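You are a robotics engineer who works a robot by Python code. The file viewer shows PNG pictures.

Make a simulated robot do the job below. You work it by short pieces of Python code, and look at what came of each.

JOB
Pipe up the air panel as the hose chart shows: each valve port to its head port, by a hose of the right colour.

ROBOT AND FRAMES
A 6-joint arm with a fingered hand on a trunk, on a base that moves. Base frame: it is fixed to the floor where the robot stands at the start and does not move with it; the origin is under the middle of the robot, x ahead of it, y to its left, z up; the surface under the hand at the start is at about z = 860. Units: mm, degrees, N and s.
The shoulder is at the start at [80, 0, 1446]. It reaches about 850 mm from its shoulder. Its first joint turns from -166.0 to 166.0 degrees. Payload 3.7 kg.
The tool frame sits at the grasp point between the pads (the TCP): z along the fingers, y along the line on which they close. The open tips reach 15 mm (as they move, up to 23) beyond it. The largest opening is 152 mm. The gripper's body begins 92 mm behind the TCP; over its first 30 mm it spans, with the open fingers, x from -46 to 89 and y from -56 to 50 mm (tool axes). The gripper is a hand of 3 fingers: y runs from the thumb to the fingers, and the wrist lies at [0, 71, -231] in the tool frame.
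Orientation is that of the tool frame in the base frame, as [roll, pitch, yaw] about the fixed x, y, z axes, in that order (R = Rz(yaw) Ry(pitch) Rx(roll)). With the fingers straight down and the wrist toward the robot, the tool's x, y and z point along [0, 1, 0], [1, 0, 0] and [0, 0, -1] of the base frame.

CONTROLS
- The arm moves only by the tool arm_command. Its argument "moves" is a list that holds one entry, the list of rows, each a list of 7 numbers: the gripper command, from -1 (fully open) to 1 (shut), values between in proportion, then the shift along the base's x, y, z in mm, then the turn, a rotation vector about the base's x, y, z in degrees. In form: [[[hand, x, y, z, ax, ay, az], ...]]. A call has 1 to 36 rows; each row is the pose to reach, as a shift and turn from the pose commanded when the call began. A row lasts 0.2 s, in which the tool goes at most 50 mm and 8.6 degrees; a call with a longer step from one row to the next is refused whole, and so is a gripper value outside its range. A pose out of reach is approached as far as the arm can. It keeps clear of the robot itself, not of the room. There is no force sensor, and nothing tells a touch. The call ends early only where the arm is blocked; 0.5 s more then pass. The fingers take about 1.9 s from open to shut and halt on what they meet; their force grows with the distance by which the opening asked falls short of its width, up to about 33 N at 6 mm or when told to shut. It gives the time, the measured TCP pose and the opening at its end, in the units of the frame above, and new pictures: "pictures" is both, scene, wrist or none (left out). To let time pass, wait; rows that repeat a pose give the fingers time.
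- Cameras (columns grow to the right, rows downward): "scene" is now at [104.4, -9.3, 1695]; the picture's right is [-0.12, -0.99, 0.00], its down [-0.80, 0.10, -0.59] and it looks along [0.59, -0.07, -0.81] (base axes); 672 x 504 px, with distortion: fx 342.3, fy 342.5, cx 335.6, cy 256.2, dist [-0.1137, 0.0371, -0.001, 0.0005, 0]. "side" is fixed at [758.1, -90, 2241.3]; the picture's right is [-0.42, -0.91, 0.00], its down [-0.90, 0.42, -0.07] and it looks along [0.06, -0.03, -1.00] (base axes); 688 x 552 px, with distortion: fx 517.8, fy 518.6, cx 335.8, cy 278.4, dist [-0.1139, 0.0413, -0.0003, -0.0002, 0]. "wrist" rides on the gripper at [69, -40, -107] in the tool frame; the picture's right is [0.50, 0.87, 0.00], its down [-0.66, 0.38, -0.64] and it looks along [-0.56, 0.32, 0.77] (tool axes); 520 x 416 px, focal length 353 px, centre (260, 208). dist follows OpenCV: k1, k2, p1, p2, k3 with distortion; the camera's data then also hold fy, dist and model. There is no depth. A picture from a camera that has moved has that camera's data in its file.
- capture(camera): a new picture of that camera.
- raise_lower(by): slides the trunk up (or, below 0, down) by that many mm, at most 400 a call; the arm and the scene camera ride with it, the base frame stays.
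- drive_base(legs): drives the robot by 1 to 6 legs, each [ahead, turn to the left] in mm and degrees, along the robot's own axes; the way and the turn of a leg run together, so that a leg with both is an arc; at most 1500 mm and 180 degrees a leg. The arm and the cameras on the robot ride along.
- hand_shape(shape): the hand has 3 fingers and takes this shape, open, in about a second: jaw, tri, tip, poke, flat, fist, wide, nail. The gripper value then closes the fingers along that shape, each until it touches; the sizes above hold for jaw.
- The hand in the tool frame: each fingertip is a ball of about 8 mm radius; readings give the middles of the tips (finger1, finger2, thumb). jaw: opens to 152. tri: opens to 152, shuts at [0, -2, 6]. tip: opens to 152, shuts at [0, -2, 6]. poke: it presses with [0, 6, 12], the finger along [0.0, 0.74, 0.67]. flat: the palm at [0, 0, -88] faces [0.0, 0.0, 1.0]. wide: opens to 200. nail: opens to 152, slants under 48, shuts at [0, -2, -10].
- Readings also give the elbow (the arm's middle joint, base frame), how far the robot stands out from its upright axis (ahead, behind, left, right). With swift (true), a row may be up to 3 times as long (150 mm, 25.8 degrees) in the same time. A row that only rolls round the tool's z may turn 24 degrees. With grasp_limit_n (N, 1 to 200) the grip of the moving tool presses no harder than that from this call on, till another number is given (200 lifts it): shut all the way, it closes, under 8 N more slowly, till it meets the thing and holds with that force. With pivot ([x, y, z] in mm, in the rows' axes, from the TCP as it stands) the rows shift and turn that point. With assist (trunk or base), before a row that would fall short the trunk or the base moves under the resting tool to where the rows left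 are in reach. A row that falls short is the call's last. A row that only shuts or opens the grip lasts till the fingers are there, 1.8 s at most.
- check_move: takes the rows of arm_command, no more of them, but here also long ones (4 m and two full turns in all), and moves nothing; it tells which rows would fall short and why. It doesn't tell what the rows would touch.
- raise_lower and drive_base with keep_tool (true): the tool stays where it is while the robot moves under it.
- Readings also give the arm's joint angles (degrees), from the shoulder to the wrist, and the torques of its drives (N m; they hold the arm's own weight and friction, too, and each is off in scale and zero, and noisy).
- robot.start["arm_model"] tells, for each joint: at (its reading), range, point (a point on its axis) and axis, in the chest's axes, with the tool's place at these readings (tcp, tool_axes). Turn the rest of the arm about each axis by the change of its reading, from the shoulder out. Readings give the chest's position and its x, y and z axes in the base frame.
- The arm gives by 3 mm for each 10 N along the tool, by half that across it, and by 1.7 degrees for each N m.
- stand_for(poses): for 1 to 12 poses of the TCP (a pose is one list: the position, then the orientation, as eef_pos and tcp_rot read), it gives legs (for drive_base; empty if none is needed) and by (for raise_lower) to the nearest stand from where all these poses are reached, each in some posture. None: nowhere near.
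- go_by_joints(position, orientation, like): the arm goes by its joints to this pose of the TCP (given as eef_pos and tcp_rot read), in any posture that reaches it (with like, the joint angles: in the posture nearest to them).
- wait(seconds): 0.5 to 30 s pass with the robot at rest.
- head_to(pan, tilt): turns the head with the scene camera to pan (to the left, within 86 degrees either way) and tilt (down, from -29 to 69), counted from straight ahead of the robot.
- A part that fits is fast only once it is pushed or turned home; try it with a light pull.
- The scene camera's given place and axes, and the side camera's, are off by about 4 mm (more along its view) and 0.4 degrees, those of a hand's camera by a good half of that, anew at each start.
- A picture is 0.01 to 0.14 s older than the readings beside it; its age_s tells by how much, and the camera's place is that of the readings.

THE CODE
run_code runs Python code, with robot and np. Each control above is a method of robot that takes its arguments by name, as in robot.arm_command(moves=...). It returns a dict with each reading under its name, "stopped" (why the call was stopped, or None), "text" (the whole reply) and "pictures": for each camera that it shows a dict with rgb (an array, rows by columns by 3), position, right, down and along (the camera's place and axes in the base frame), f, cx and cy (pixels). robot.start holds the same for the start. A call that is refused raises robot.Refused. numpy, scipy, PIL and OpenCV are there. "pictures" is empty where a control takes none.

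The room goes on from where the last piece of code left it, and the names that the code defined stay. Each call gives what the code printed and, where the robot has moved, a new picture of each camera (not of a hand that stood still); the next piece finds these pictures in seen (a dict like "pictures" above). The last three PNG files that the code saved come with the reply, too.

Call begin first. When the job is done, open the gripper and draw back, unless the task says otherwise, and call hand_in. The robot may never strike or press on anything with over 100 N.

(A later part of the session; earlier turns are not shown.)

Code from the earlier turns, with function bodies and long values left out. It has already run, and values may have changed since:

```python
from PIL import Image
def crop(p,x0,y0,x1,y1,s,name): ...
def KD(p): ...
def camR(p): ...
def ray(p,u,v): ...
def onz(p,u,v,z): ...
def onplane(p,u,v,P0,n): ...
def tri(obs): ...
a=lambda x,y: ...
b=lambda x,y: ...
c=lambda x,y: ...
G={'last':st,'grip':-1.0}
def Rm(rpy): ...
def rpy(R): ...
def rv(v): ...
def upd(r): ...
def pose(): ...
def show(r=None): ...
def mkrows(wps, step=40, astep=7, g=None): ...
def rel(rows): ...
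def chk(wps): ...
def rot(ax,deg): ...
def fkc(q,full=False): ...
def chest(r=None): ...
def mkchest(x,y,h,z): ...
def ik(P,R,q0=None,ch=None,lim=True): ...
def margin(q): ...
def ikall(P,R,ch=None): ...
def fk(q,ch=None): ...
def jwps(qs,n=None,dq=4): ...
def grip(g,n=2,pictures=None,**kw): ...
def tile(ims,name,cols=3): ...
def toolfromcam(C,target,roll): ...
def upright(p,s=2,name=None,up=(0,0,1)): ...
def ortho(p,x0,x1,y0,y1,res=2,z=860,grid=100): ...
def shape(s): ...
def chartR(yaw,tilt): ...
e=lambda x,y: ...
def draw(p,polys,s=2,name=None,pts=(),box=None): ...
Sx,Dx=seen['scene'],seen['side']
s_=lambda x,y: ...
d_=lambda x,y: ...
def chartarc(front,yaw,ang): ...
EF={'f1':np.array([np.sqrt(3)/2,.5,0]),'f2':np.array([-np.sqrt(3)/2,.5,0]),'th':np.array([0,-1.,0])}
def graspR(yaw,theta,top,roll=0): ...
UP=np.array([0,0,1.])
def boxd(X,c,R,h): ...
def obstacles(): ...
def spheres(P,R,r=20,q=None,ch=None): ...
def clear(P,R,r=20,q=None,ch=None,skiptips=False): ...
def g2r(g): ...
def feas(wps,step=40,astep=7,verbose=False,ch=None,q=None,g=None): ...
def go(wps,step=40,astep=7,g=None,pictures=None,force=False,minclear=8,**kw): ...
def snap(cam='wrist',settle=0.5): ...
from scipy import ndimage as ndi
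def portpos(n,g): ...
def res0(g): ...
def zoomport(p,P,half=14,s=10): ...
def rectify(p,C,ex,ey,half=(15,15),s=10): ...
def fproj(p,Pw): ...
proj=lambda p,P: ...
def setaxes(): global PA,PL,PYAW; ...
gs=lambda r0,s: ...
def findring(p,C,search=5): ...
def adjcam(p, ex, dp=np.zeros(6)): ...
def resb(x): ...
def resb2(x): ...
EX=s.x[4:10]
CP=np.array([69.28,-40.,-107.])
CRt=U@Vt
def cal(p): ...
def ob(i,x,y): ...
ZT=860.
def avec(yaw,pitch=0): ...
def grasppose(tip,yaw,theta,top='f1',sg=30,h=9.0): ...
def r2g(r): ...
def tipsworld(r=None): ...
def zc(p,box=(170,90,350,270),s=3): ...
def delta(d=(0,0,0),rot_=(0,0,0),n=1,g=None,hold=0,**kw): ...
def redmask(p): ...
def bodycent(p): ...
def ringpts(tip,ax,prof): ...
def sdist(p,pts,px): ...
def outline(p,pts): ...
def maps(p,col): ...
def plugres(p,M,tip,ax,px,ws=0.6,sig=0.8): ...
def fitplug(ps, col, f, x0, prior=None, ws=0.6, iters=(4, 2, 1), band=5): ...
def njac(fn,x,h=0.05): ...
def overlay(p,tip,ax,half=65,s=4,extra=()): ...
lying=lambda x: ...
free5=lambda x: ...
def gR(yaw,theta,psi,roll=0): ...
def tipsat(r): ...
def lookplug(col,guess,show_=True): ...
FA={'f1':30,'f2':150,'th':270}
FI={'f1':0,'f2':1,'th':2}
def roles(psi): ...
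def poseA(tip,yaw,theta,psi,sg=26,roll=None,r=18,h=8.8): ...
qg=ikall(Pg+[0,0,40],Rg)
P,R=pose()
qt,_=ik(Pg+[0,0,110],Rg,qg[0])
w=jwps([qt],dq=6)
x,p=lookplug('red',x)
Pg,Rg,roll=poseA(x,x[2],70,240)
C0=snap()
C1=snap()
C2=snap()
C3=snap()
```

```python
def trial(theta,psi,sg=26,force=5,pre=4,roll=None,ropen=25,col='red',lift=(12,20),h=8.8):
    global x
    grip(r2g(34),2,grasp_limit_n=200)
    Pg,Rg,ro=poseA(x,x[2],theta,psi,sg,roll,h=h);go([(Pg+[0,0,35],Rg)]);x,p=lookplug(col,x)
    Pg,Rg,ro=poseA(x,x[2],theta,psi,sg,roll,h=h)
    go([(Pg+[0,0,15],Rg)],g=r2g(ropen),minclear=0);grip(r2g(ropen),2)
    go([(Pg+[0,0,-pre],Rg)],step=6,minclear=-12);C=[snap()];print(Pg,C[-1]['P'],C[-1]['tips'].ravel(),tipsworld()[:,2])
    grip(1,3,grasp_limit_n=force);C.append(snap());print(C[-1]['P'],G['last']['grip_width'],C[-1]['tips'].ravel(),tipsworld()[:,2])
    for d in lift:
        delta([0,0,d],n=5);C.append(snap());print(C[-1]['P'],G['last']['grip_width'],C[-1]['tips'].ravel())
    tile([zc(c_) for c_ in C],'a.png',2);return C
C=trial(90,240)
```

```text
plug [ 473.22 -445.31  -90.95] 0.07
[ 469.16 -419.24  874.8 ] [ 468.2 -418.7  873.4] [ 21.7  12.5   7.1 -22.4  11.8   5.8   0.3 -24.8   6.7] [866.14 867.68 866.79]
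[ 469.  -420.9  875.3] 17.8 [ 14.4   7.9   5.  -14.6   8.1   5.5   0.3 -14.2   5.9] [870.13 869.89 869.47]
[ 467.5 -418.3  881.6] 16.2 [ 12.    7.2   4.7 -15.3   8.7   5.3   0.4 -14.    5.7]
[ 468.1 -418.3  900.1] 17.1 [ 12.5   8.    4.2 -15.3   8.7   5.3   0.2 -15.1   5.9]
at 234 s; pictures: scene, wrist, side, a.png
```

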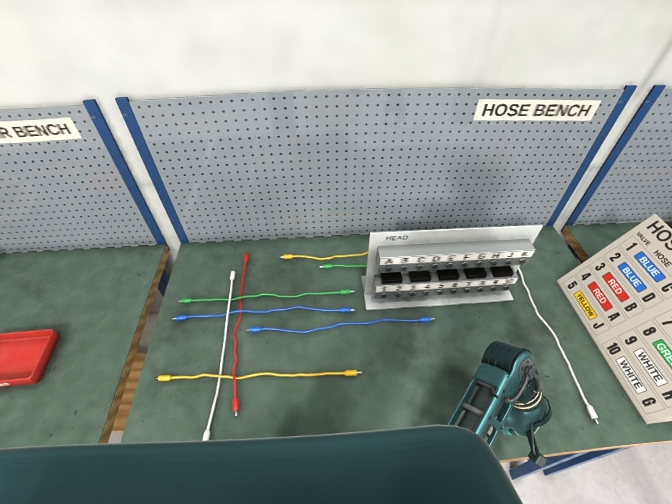

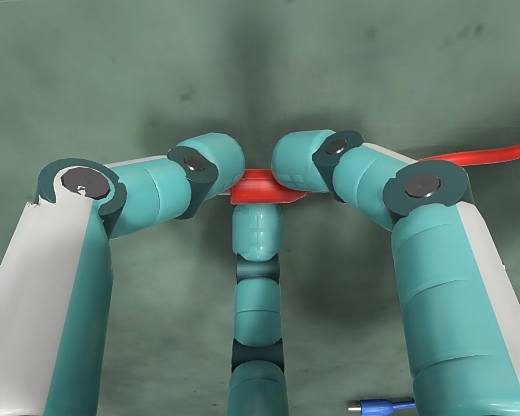

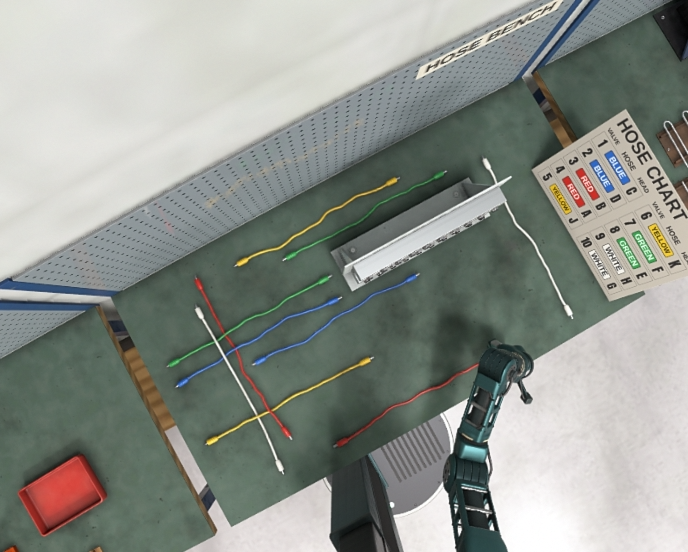

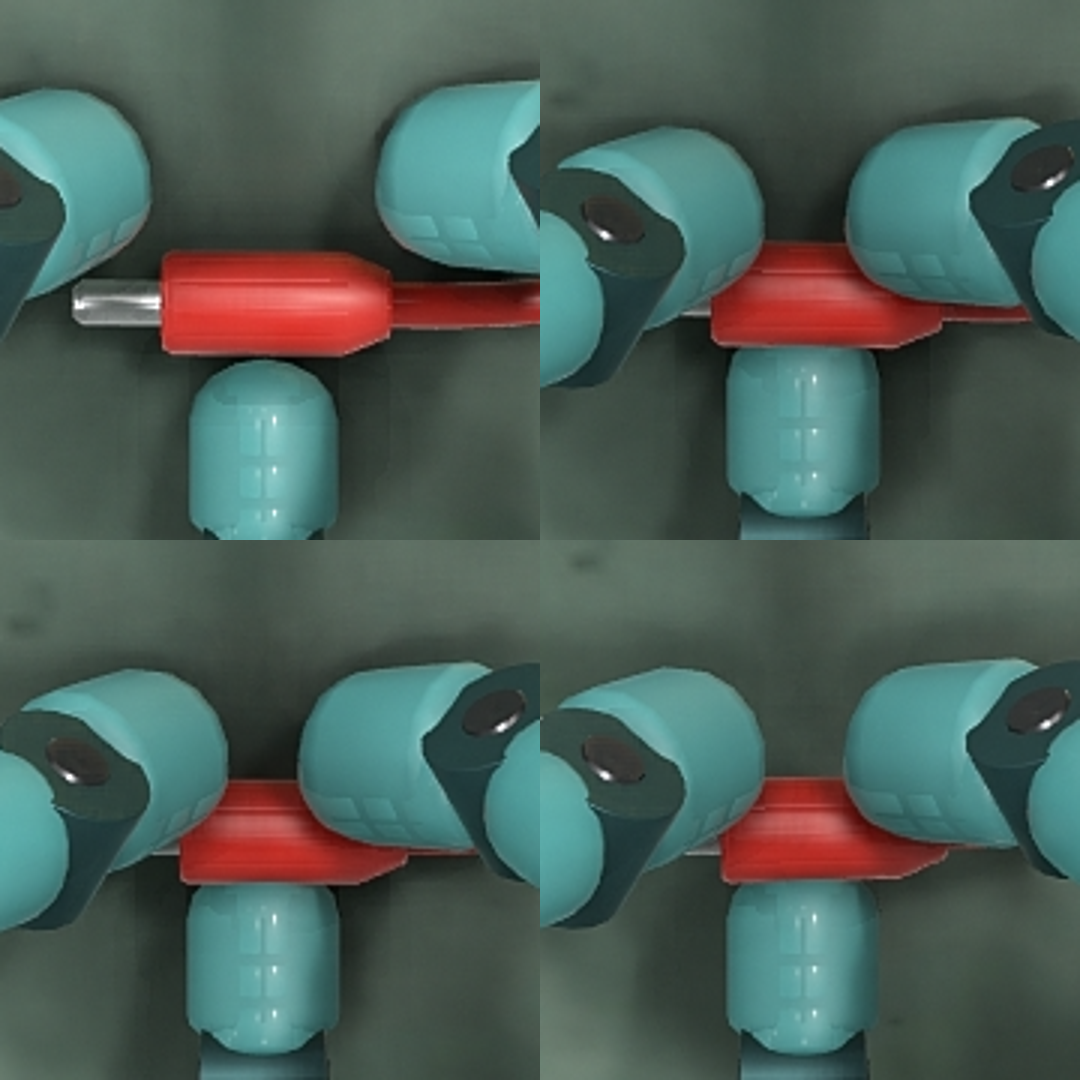

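```python
P,R=pose()
go([(P+[50,60,110],R)],step=15);p=snap();print(p['tips'].ravel())
upd(robot.head_to(pan=60,tilt=55));Sx=snap('scene',0)
crop(Sx,150,200,550,480,3,'a.png')
```

```text
Traceback (most recent call last):
  File "code48", line 3, in <module>
    go([(P+[50,60,110],R)],step=15);p=snap();print(p['tips'].ravel())
    ~~^^^^^^^^^^^^^^^^^^^^^^^^^^^^^
  File "code32", line 48, in go
    raise Exception('infeasible %s'%f)
Exception: infeasible {'margin': 0.0, 'err': 40.4, 'maxjump': 2.7, 'q': array([ -60.16,   24.8 ,    0.  ,  105.48,  -49.64, -115.  , -115.83]), 'clear': (38.3, 'table', 'f2tip')}
at 234 s; pictures: none, as the robot has not moved
```

```python
P,R=pose()
w=[(P+[20,30,50],gR(-75,85,240)),(P+[70,60,110],gR(-60,85,240))];print(feas(w))
go(w,step=15,astep=4);p=snap();print(p['tips'].ravel())
upd(robot.head_to(pan=60,tilt=55));Sx=snap('scene',0)
crop(Sx,150,200,550,480,3,'a.png')
```

```text
{'margin': 10.5, 'err': 0.0, 'maxjump': 5.8, 'q': array([ -61.97,   18.97,    0.  ,  113.54,  -40.17, -104.51, -133.61]), 'clear': (42.6, 'table', 'f1tip')}
[ 6.7  3.5  7.6 -7.8  4.1  7.3 -0.5 -8.8  7.1]
at 238 s; pictures: scene, wrist, side, a.png
```

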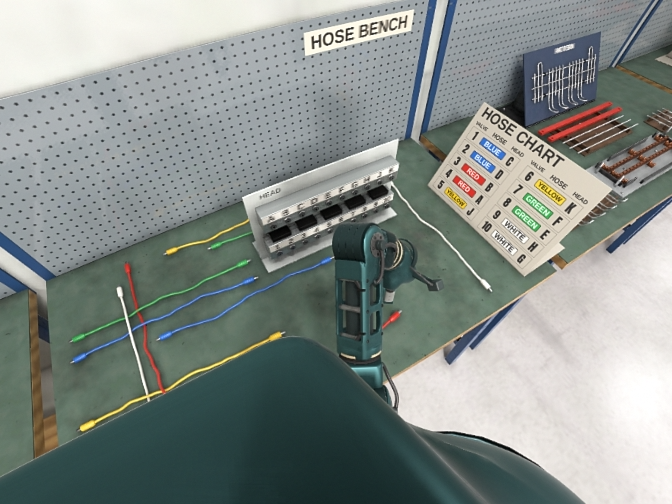

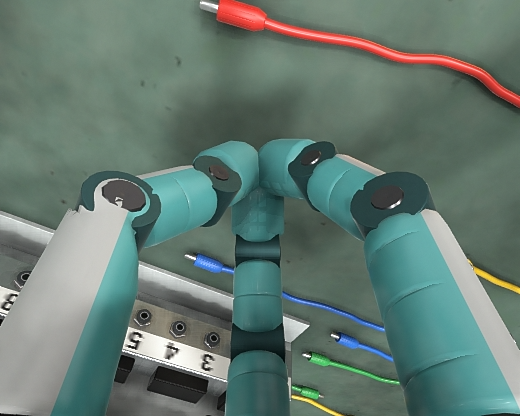

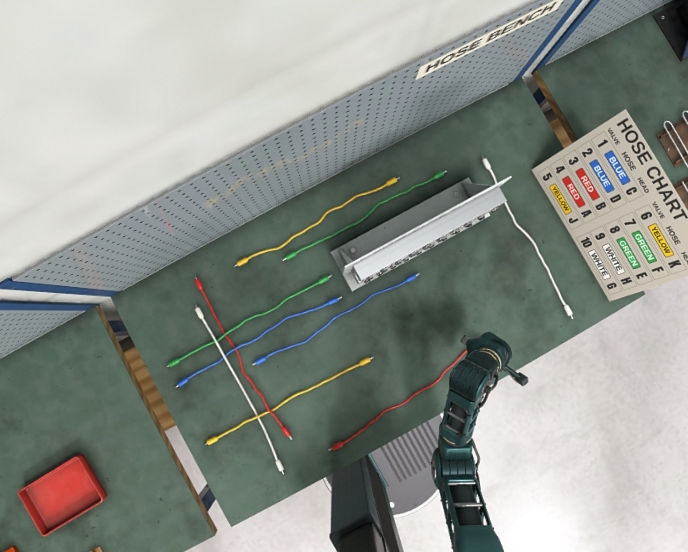

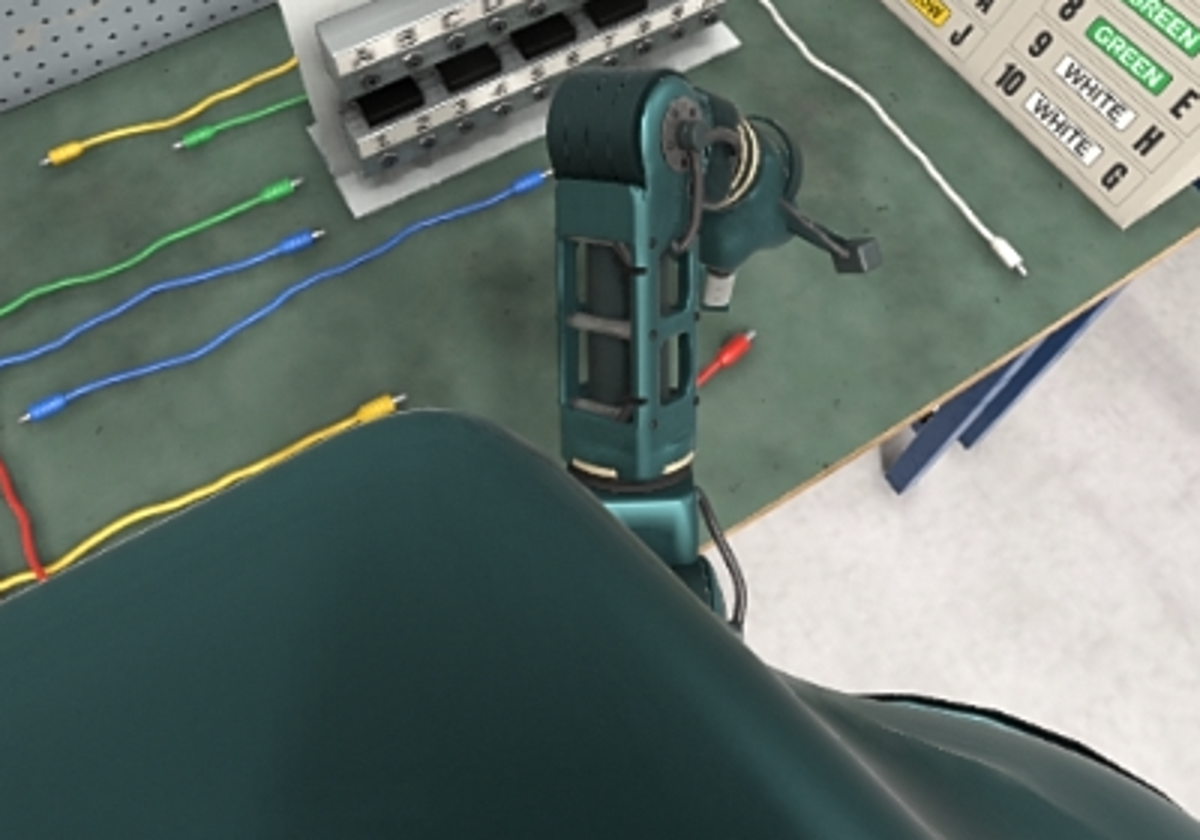

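```python
p=cal(seen['wrist']);T=onz(p,200,5,867);Rr=onz(p,265,20,867);yw=np.degrees(np.arctan2(*(T-Rr)[1::-1]));print(T,yw)
x=np.array([T[0],T[1],yw])
shape('nail')
Pg,Rg,ro=poseA(x,x[2],90,240);go([(Pg+[0,0,40],Rg)],g=r2g(29));grip(r2g(29),2);x,p=lookplug('red',x);N0=p
Pg,Rg,ro=poseA(x,x[2],90,240)
go([(Pg+[0,0,0],Rg)],g=r2g(25),minclear=-5,step=10);grip(r2g(25),2)
for k in range(9):
    p=snap();print(k,p['P'],tipsworld()[:,2],G['last']['joint torques'][1:4],p['tips'].ravel())
    if k>2 and G['last']['joint torques'][3]<1.0: break
    delta([0,0,-2.5])
tile([zc(N0),zc(p)],'a.png',2)
```

```text
[ 531.44 -419.39  867.  ] -70.76201980286551
plug [ 529.99 -420.47  -73.66] 0.07
0 [ 519.7 -397.3  872. ] [881.62 882.12 881.86] [9.48, 0.93, 3.11] [ 21.6  12.8  -9.6 -21.9  13.  -10.1  -0.6 -24.6  -9.9]
1 [ 520.  -397.2  870.4] [880.02 880.52 880.26] [9.62, 0.99, 3.26] [ 21.6  12.8  -9.6 -21.9  13.  -10.1  -0.6 -24.6  -9.9]
2 [ 520.4 -396.7  868.2] [877.82 878.32 878.06] [9.88, 1.22, 3.61] [ 21.6  12.8  -9.6 -21.9  13.  -10.1  -0.6 -24.6  -9.9]
3 [ 520.6 -396.4  865.4] [875.02 875.52 875.26] [9.22, 0.69, 3.0] [ 21.6  12.8  -9.6 -21.9  13.  -10.1  -0.6 -24.6  -9.9]
4 [ 520.5 -398.3  863.3] [872.92 873.42 873.16] [9.74, 1.32, 3.09] [ 21.6  12.8  -9.6 -21.9  13.  -10.1  -0.6 -24.6  -9.9]
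5 [ 520.9 -395.7  861.8] [871.42 871.92 871.66] [9.85, 1.29, 3.44] [ 21.6  12.8  -9.6 -21.9  13.  -10.1  -0.6 -24.6  -9.9]
6 [ 519.7 -396.6  860.3] [869.92 870.42 870.16] [8.87, 1.33, 3.64] [ 21.6  12.8  -9.6 -21.9  13.  -10.1  -0.6 -24.6  -9.9]
7 [ 520.6 -396.9  857.1] [866.56 867.29 867.05] [7.26, 1.2, 2.13] [ 21.6  12.8  -9.6 -21.9  13.  -10.1  -0.6 -24.6  -9.9]
8 [ 520.6 -397.   856.9] [866.38 867.03 866.89] [7.06, 1.39, 0.88] [ 21.6  12.8  -9.6 -21.9  13.  -10.1  -0.6 -24.6  -9.9]
at 253 s; pictures: scene, wrist, side, a.png
```

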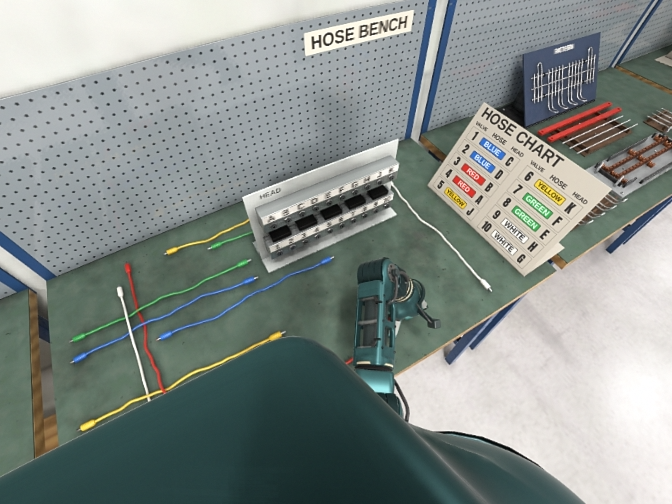

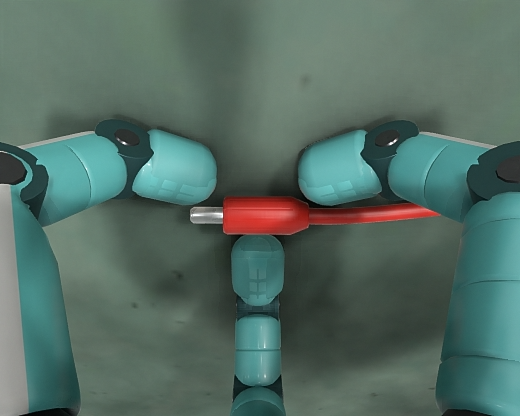

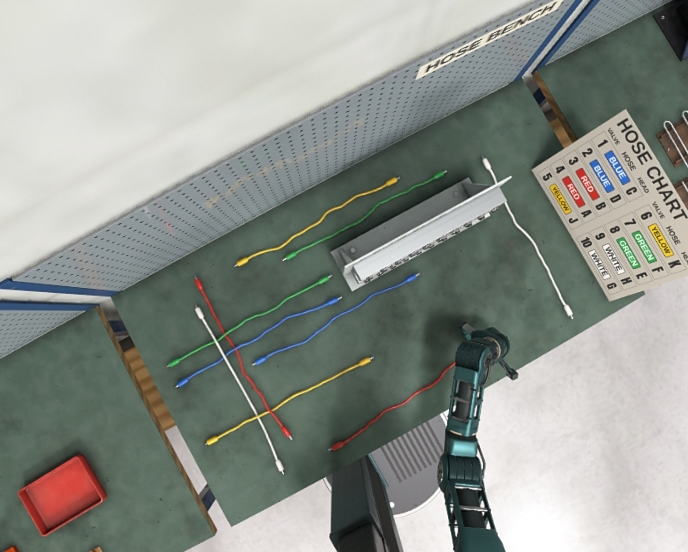

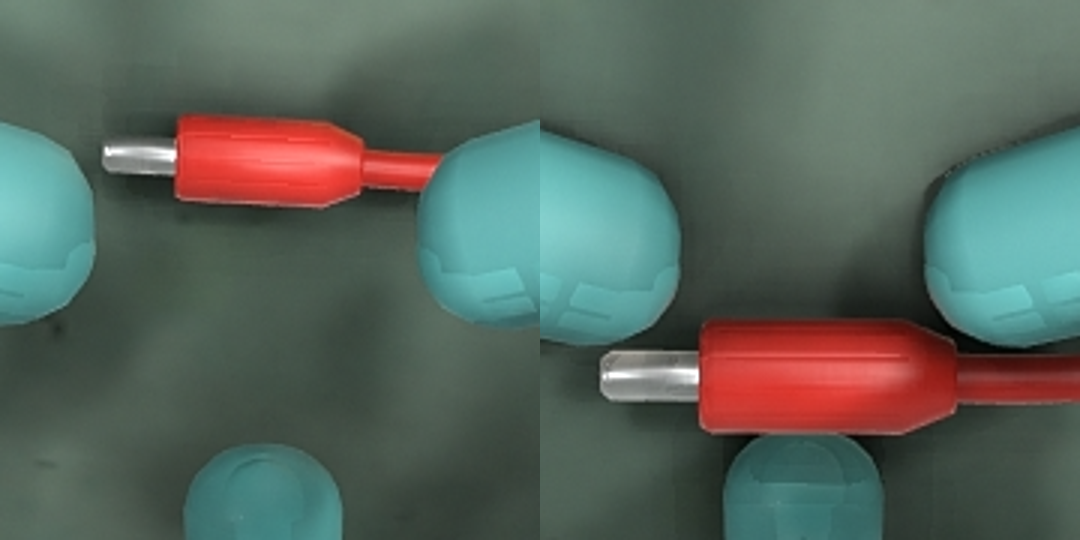

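```python
C=[]
def rec(tag=''):
    C.append(snap());print(tag,C[-1]['P'],G['last']['grip_width'],C[-1]['tips'].ravel())
grip(1,3,grasp_limit_n=5);rec('5N')
delta([0,0,12],n=3);rec()
delta([0,0,15],n=3);rec()
upd(robot.wait(seconds=4));rec('wait')
grip(1,3,grasp_limit_n=15);rec('15N')
upd(robot.wait(seconds=3));rec('wait')
tile([zc(c_,(170,110,350,290)) for c_ in C],'a.png',3)
```

```text
5N [ 521.  -397.1  856.9] 19.8 [ 15.1   7.8 -10.8 -15.    8.8 -10.    0.  -16.4 -11.4]
 [ 520.5 -395.6  865.7] 18.9 [ 14.1   8.5 -11.  -14.9   8.8  -9.6  -1.  -16.2 -11.1]
 [ 519.2 -396.6  880.3] 18.5 [ 14.    8.  -10.2 -14.7   8.8 -10.4   0.4 -17.3 -10.8]
wait [ 519.1 -396.2  881.3] 18.4 [ 14.6   7.9 -10.9 -15.2   9.5 -10.7   0.4 -17.3 -10.8]
15N [ 519.1 -396.2  881.3] 17.3 [ 11.6   7.  -12.5 -14.3   7.4 -11.3   0.1 -14.9 -11.4]
wait [ 519.1 -396.2  881.3] 16.6 [ 12.7   7.  -11.5 -14.3   7.4 -11.3   0.1 -14.9 -11.4]
at 267 s; pictures: scene, wrist, side, a.png
```

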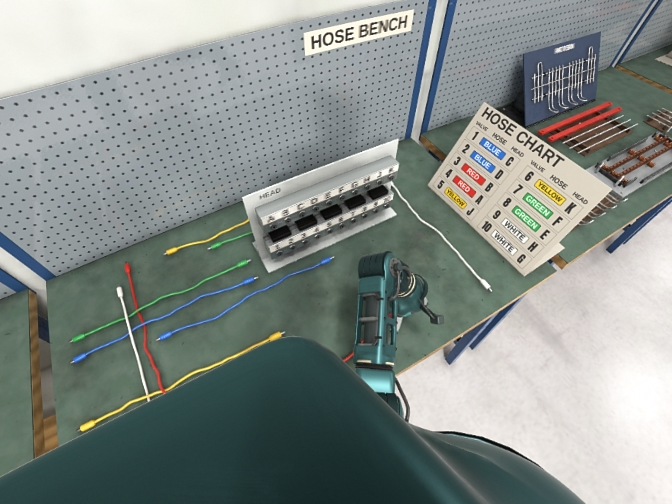

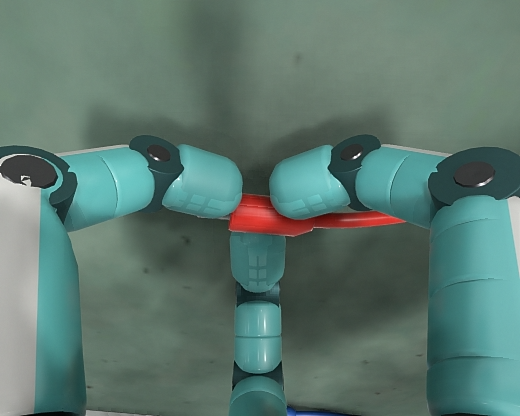

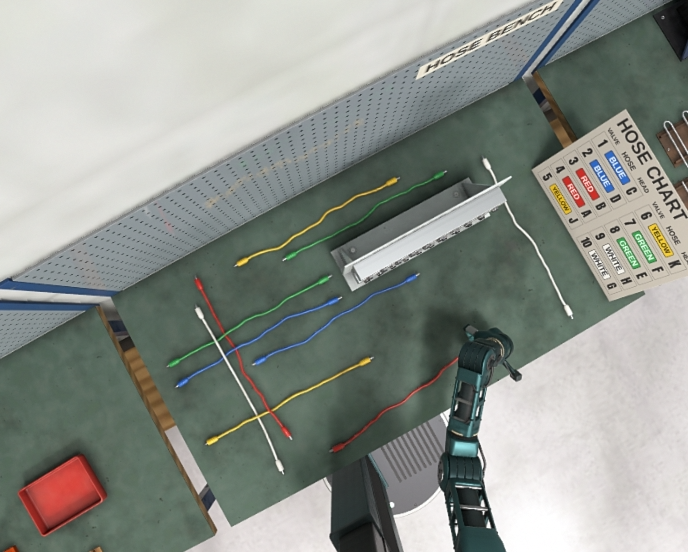

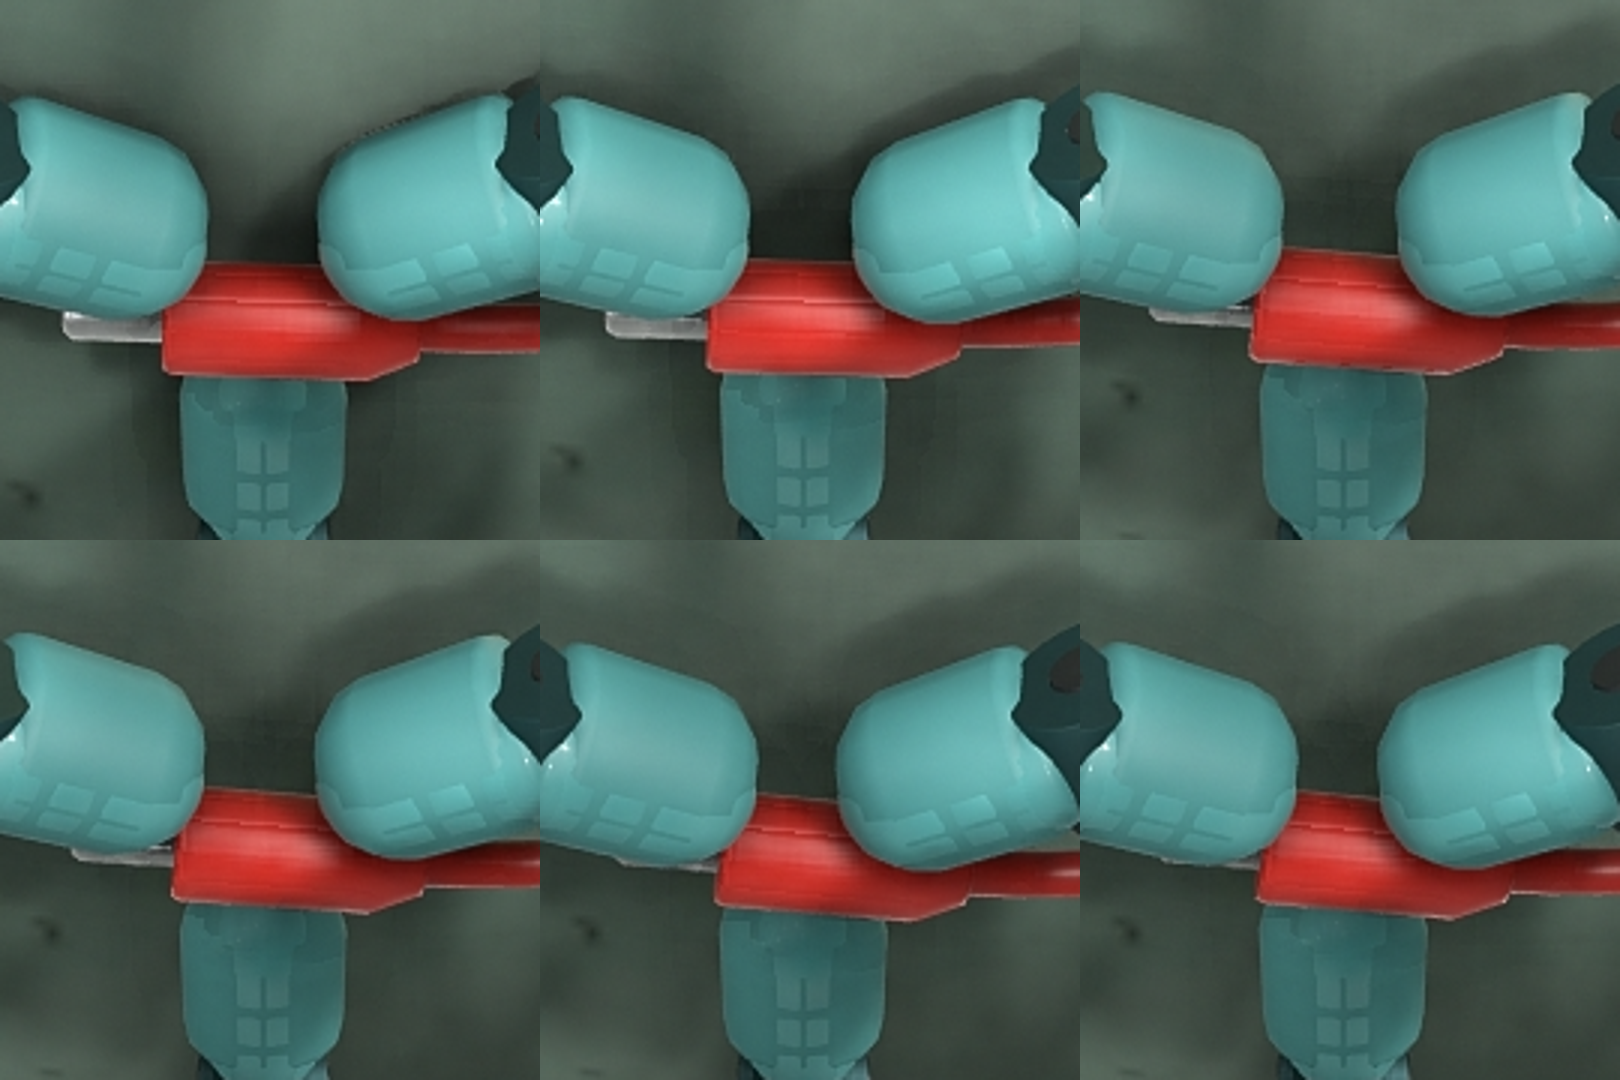

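```python
C=[]
P,R=pose()
w=[(P+[10,30,60],gR(-65,88,240)),(P+[40,70,140],gR(-50,88,240))];print(feas(w))
go(w,step=15,astep=4);rec()
Sx=snap('scene',0);Dx=snap('side',0)
crop(Sx,200,200,500,420,4,'a.png');crop(Dx,310,300,560,470,4,'b.png')
```

```text
{'margin': 8.8, 'err': 0.0, 'maxjump': 8.2, 'q': array([ -65.77,   21.21,    0.  ,  113.54,  -36.24, -106.17, -139.4 ]), 'clear': (37.2, 'table', 'f1tip')}
 [ 560.4 -327.7 1020.3] 16.3 [ 12.7   7.  -11.5 -14.3   7.4 -11.3   0.1 -14.9 -11.4]
at 271 s; pictures: scene, wrist, side, a.png, b.png
```

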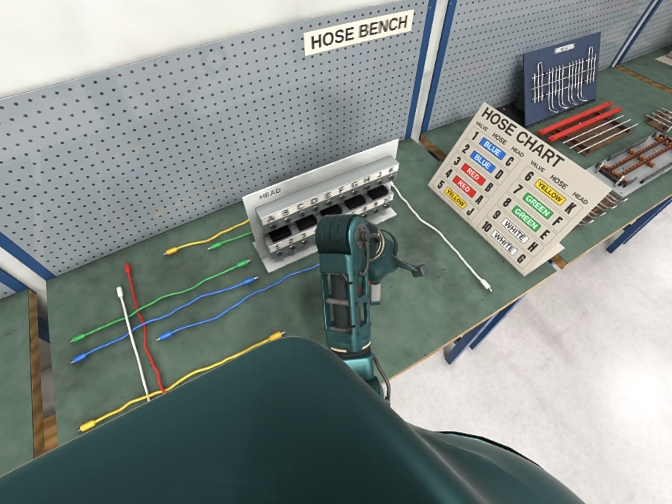

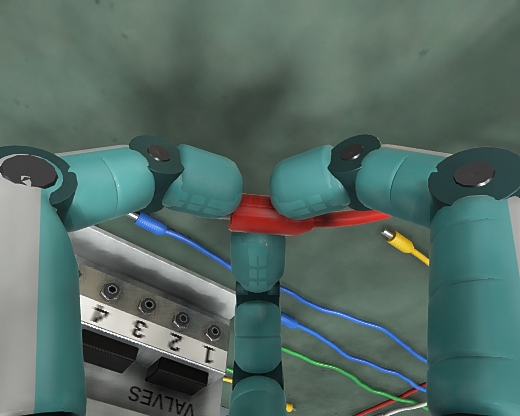

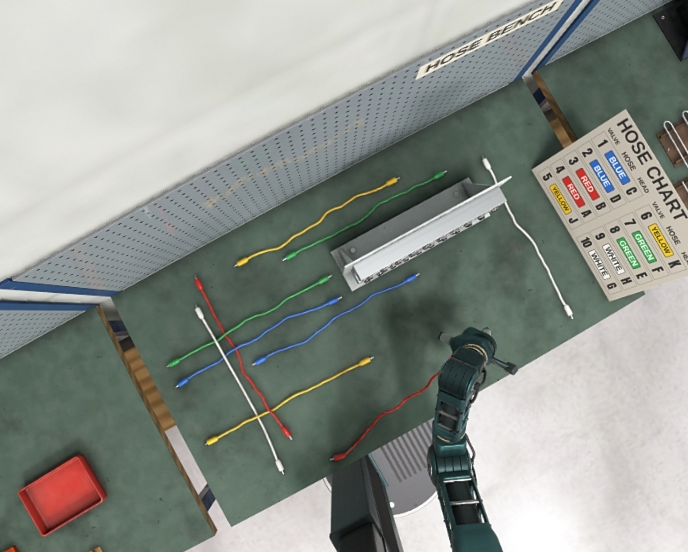

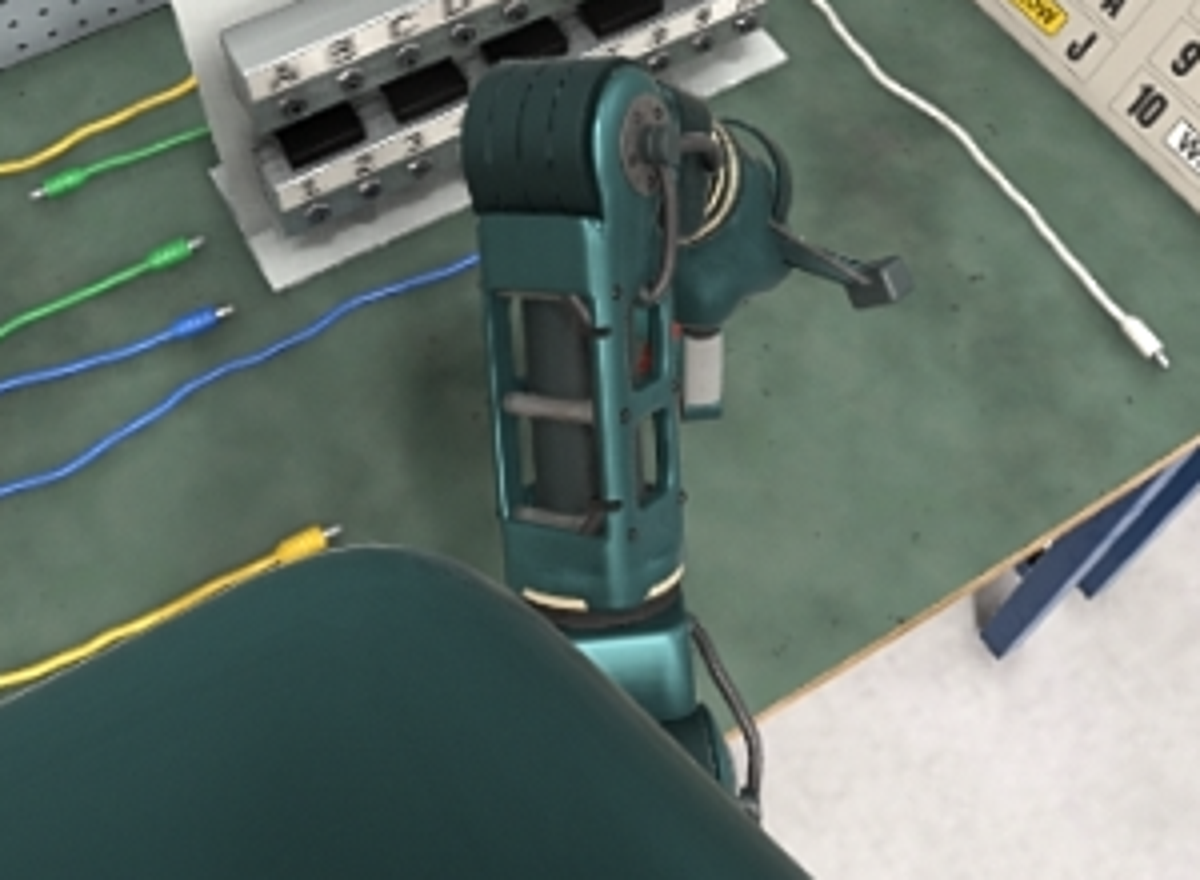

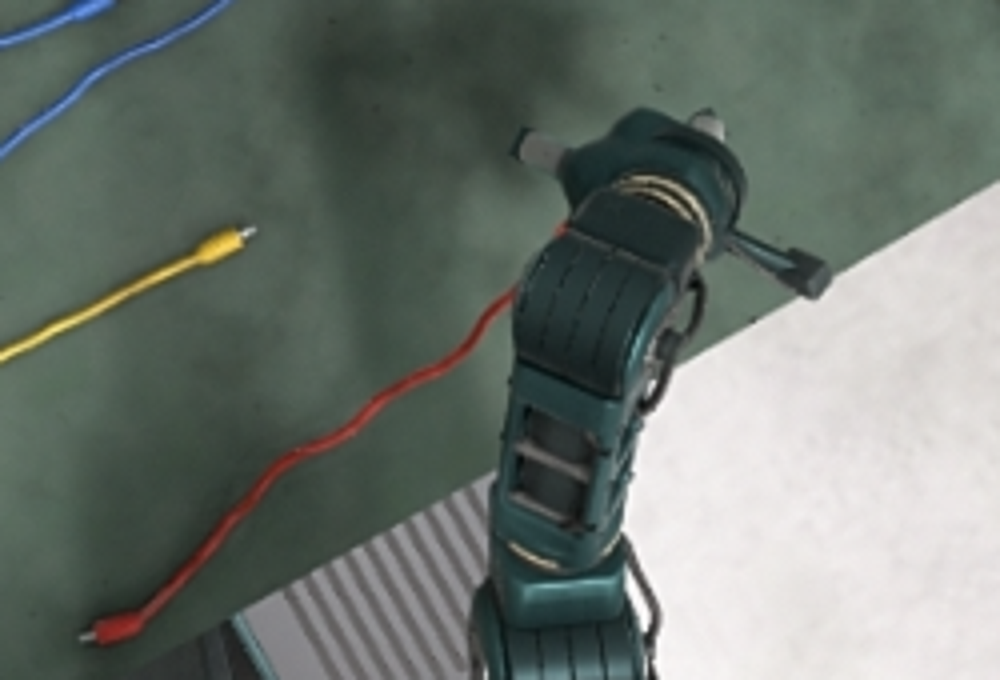

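```python
w=[([600,-420,930],gR(-62,90,240)),([615,-455,875],gR(-65,90,240)),([615,-455,858],gR(-65,90,240))]
print(feas(w))
def spheres(P,R,r=20,q=None,ch=None):
    S=[];names=[];nail=G['last']['shape']=='nail' and r<32
    for k,e_ in EF.items():
        if nail: tip=e_*r+[0,0,-10];dj=e_*(r+23)+[0,0,-15];kn=e_*(56+0.45*(r-6))+[0,0,-45];rt=7
        else: tip=e_*r+[0,0,6];kn=e_*(41+0.45*(r-6))+[0,0,-39-0.1*(r-6)];dj=tip+(kn-tip)*.45;rt=8
        ba=e_*33+[0,0,-92]
        S+=[np.r_[tip,rt],np.r_[dj,9.5],np.r_[(dj+kn)/2,10]];names+=[k+'tip',k,k]
        for t in (0,.5,1): S.append(np.r_[kn+(ba-kn)*t,11]);names.append(k)
    for s,n in [([0,0,-118,48],'palm'),([76,-44,-116,22],'cam'),([0,26,-177,42],'neck'),([0,71,-231,58],'wrist')]: S.append(np.array(s,float));names.append(n)
    S=np.array(S);X=P+S[:,:3]@R.T;rad=S[:,3]
    if q is not None:
        C,CR=ch or chest();_,_,pts,_=fkc(q,True);pts=C+pts@CR.T
        ex=[pts[2]+(pts[4]-pts[2])*t for t in (0,.33,.66)]+[pts[1]+(pts[2]-pts[1])*.6]
        X=np.vstack([X,ex]);rad=np.r_[rad,72,60,55,70];names+=['elbow','fore','fore','upper']
    return X,rad,names
go(w,step=15,astep=4,minclear=-3)
grip(r2g(26),3);delta([0,0,35],n=3)
a0=avec(-65);x,p=lookplug('red',[615+26*a0[0]+4,-455+26*a0[1]+2,-65])
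Image.fromarray(overlay(p,*lying(x))).save('a.png')
```

```text
{'margin': 13.7, 'err': 0.0, 'maxjump': 14.5, 'q': array([ -54.38,   38.84,    0.  ,   44.91,  -38.18,  -68.24, -107.06]), 'clear': (-16.0, 'table', 'f1tip')}
plug [ 623.09 -475.05  -71.43] 0.097
at 278 s; pictures: scene, wrist, side, a.png
```

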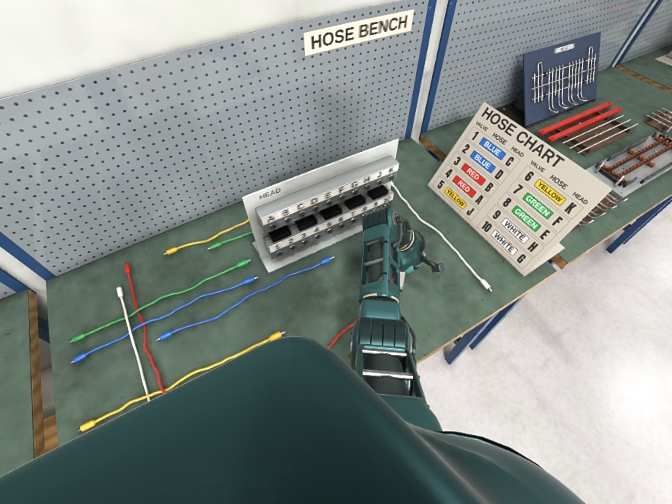

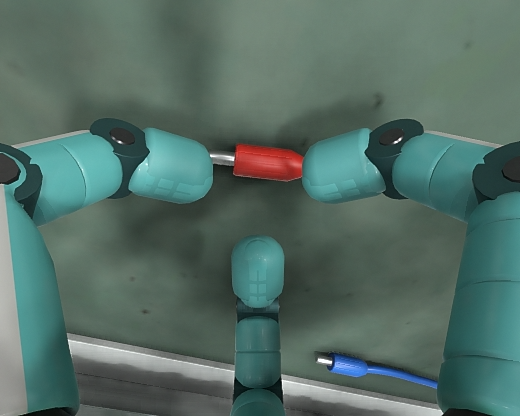

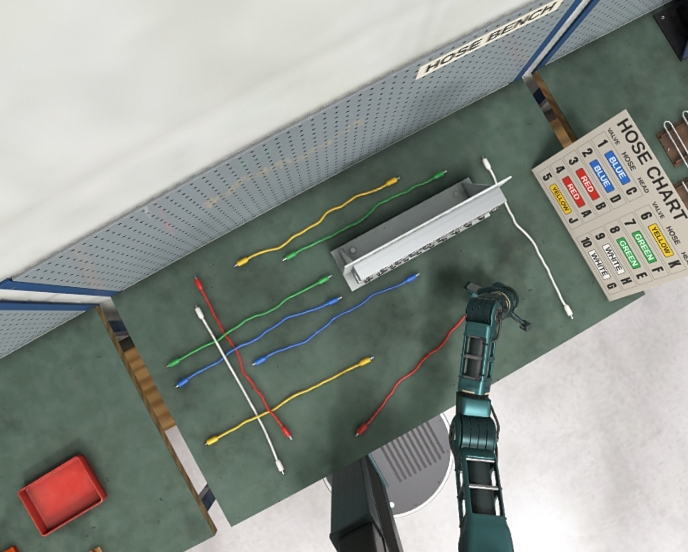

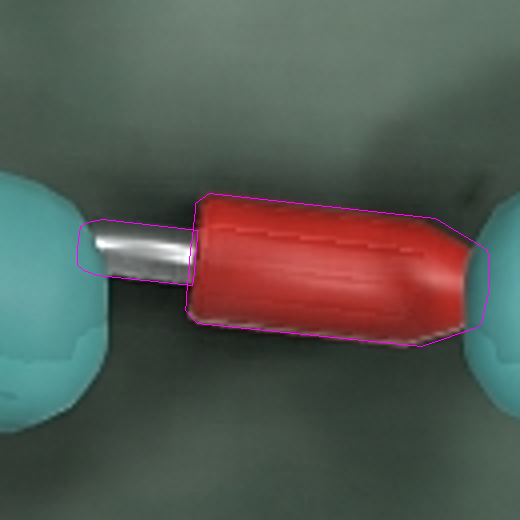

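```python
def hosepts(p,col,x,ss=(50,58,66,74),z=866):
    L=maps(p,col)[0];a_=avec(x[2]);l_=np.cross(UP,a_);out=[]
    for s in ss:
        ts=np.arange(-18,18,.25);X=np.array([x[0],x[1],z])-a_*s+np.outer(ts,l_);uv=proj(p,X)
        v=ndi.map_coordinates(L,[uv[:,1],uv[:,0]],order=1)
        v=np.convolve(v,np.ones(24)/24,'same');k=np.nonzero(v>v.max()-0.03)[0];out.append((s,ts[int(k.mean())],v.max()))
    return np.array(out)
Pg,Rg,_=poseA(x,x[2],90,240,sg=62,h=7+16)
Pg[2]=857.5
go([(Pg+[0,0,22],Rg)],g=r2g(30));grip(r2g(30),2);x,p=lookplug('red',x);hp=hosepts(p,'red',x);print(hp)
C=[p]
Pg,Rg,_=poseA(x,x[2],90,240,sg=62);Pg[2]=857.5;Pg+=np.cross(UP,avec(x[2]))*hp[1,1]
go([(Pg+[0,0,12],Rg)],g=r2g(24),minclear=0);grip(r2g(24),2)
go([(Pg+[0,0,-3.5],Rg)],step=6,minclear=-12);rec()
grip(1,3,grasp_limit_n=5);rec()
delta([0,0,12],n=3);rec();delta([0,0,40],n=4);rec()
tile([c_['rgb'] for c_ in C],'a.png',3)
```

```text
plug [ 625.39 -475.52  -72.59] 0.108
[[50.    1.    0.98]
 [58.    0.75  0.98]
 [66.   -0.25  0.95]
 [74.   -1.25  0.94]]
 [ 604.2 -418.4  858.6] 32.0 [ 21.   11.7 -10.2 -20.   12.6  -9.1   0.1 -24.2  -9.9]
 [ 605.6 -418.7  858. ] 8.2 [ 10.7   6.8  -9.9 -11.1   7.6 -10.2  -0.2 -10.   -9.8]
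 [ 603.  -416.2  863.9] 6.6 [ 10.    6.5  -9.9 -10.9   6.   -9.2  -0.2 -10.   -9.8]
 [ 603.4 -416.4  905.3] 6.3 [ 10.    6.5  -9.9 -10.9   6.   -9.2  -0.2 -10.   -9.8]
at 288 s; pictures: scene, wrist, side, a.png
```

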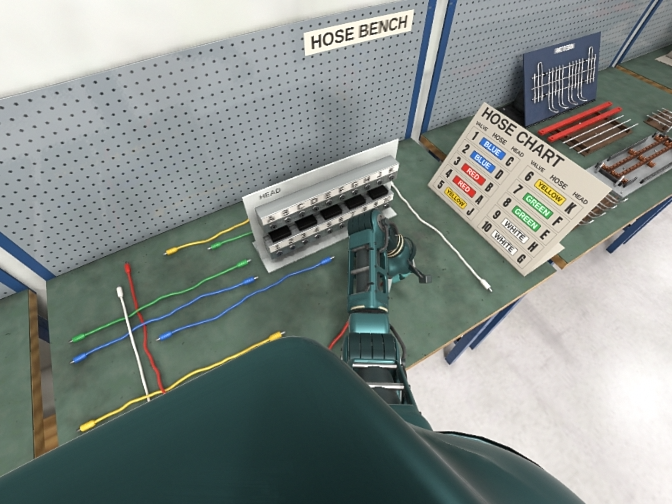

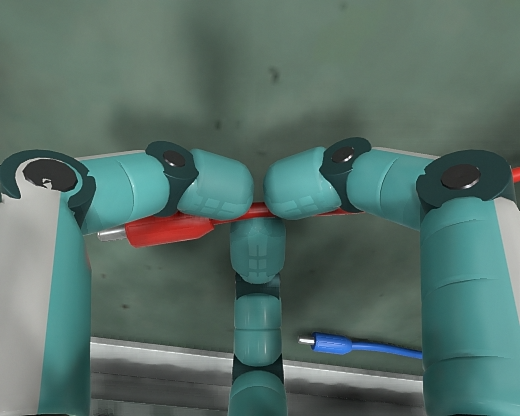

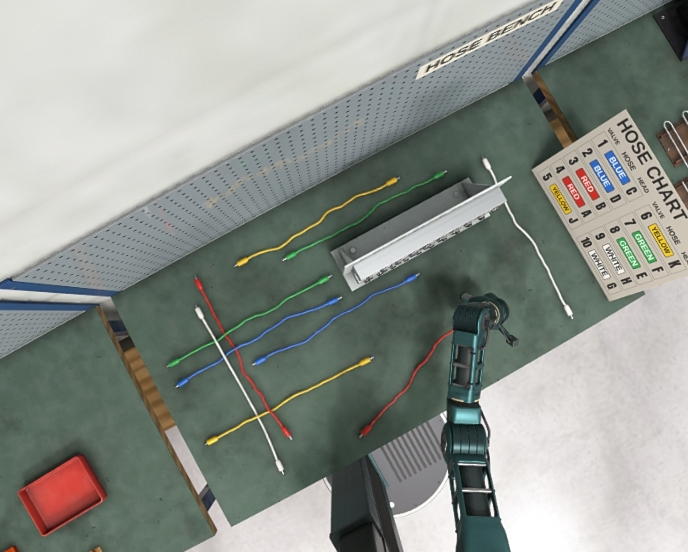

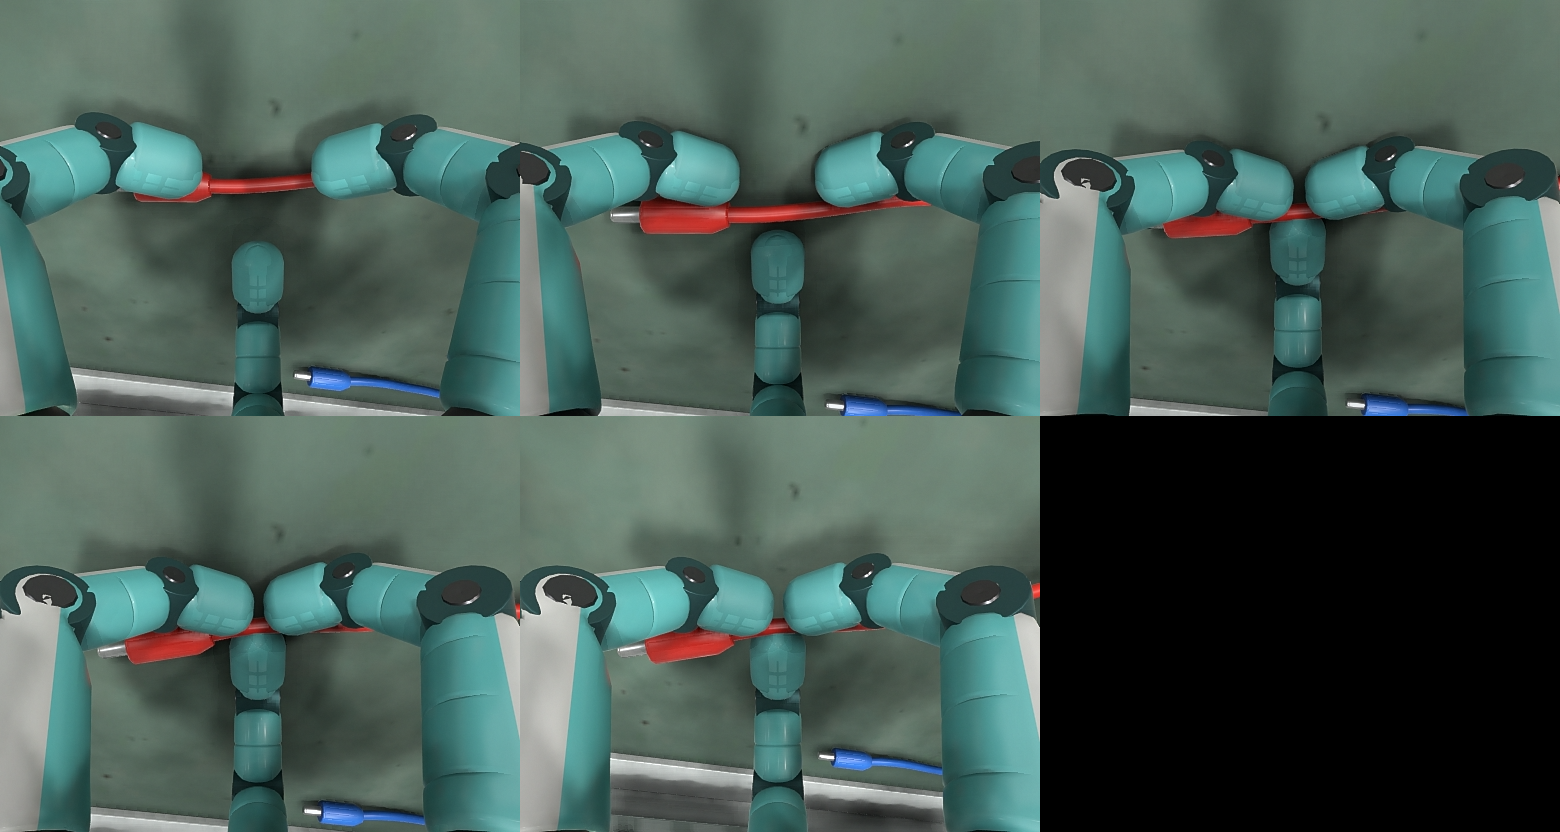

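```python
def toolcam(p):
    # the picture with the camera placed in the tool frame
    Rc=CRt@rv(EX[3:]);q=dict(p);q.update(position=CP+CRt@EX[:3],right=Rc[:,0],down=Rc[:,1],along=Rc[:,2]);return q
def evec(psi): return np.array([np.cos(np.radians(psi)),np.sin(np.radians(psi)),0])
def heldf(psi):
    e1=evec(psi);e3=np.array([0,0,1.]);e2=np.cross(e3,e1);B=np.array([e1,e2,e3]).T
    return lambda x:(B@np.array(x[:3]),B@avec(x[3],x[4]))
def fitheld(p,col,psi,x0,iters=(3,1.5,1),prior=None):
    q=toolcam(p);f=heldf(psi);x5,rms,s=fitplug(q,col,f,x0,iters=iters,prior=prior)
    return x5,rms,overlay(q,*f(x5),half=75,s=3)
ims=[]
for p in C[3:]:
    h5,rms,im=fitheld(p,'red',240,[62,-10,-12,-6,-4]);print(h5,rms);ims.append(im)
for F in (10,20,33):
    grip(1,3,grasp_limit_n=F);rec(F);h5,rms,im=fitheld(C[-1],'red',240,h5);print(h5,rms);ims.append(im)
tile(ims,'a.png',3)
```

```text
[ 71.64 -30.31   8.78   2.52 -11.01] 0.11047708456215834
[ 72.86 -32.17  10.97   3.72 -11.86] 0.11848772293762255
10 [ 603.4 -416.5  905.3] 5.4 [  9.5   5.3  -9.6 -10.9   6.   -9.2  -0.2 -10.   -9.8]
[ 72.24 -31.82   9.85   3.62 -12.25] 0.11495688609413007
20 [ 603.4 -416.5  905.3] 4.9 [  9.2   5.  -11.   -9.2   5.8 -10.2  -0.1  -9.4 -10. ]
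[ 68.34 -29.27   4.83  -2.21  -9.85] 0.10015889855231819
33 [ 603.4 -416.5  905.3] 4.4 [  8.3   5.1 -11.3  -9.7   4.5  -9.5  -0.1  -9.4 -10. ]
[ 60.91 -26.16  -3.82 -14.99  -5.38] 0.10264914711044183
at 292 s; pictures: scene, wrist, side, a.png
```

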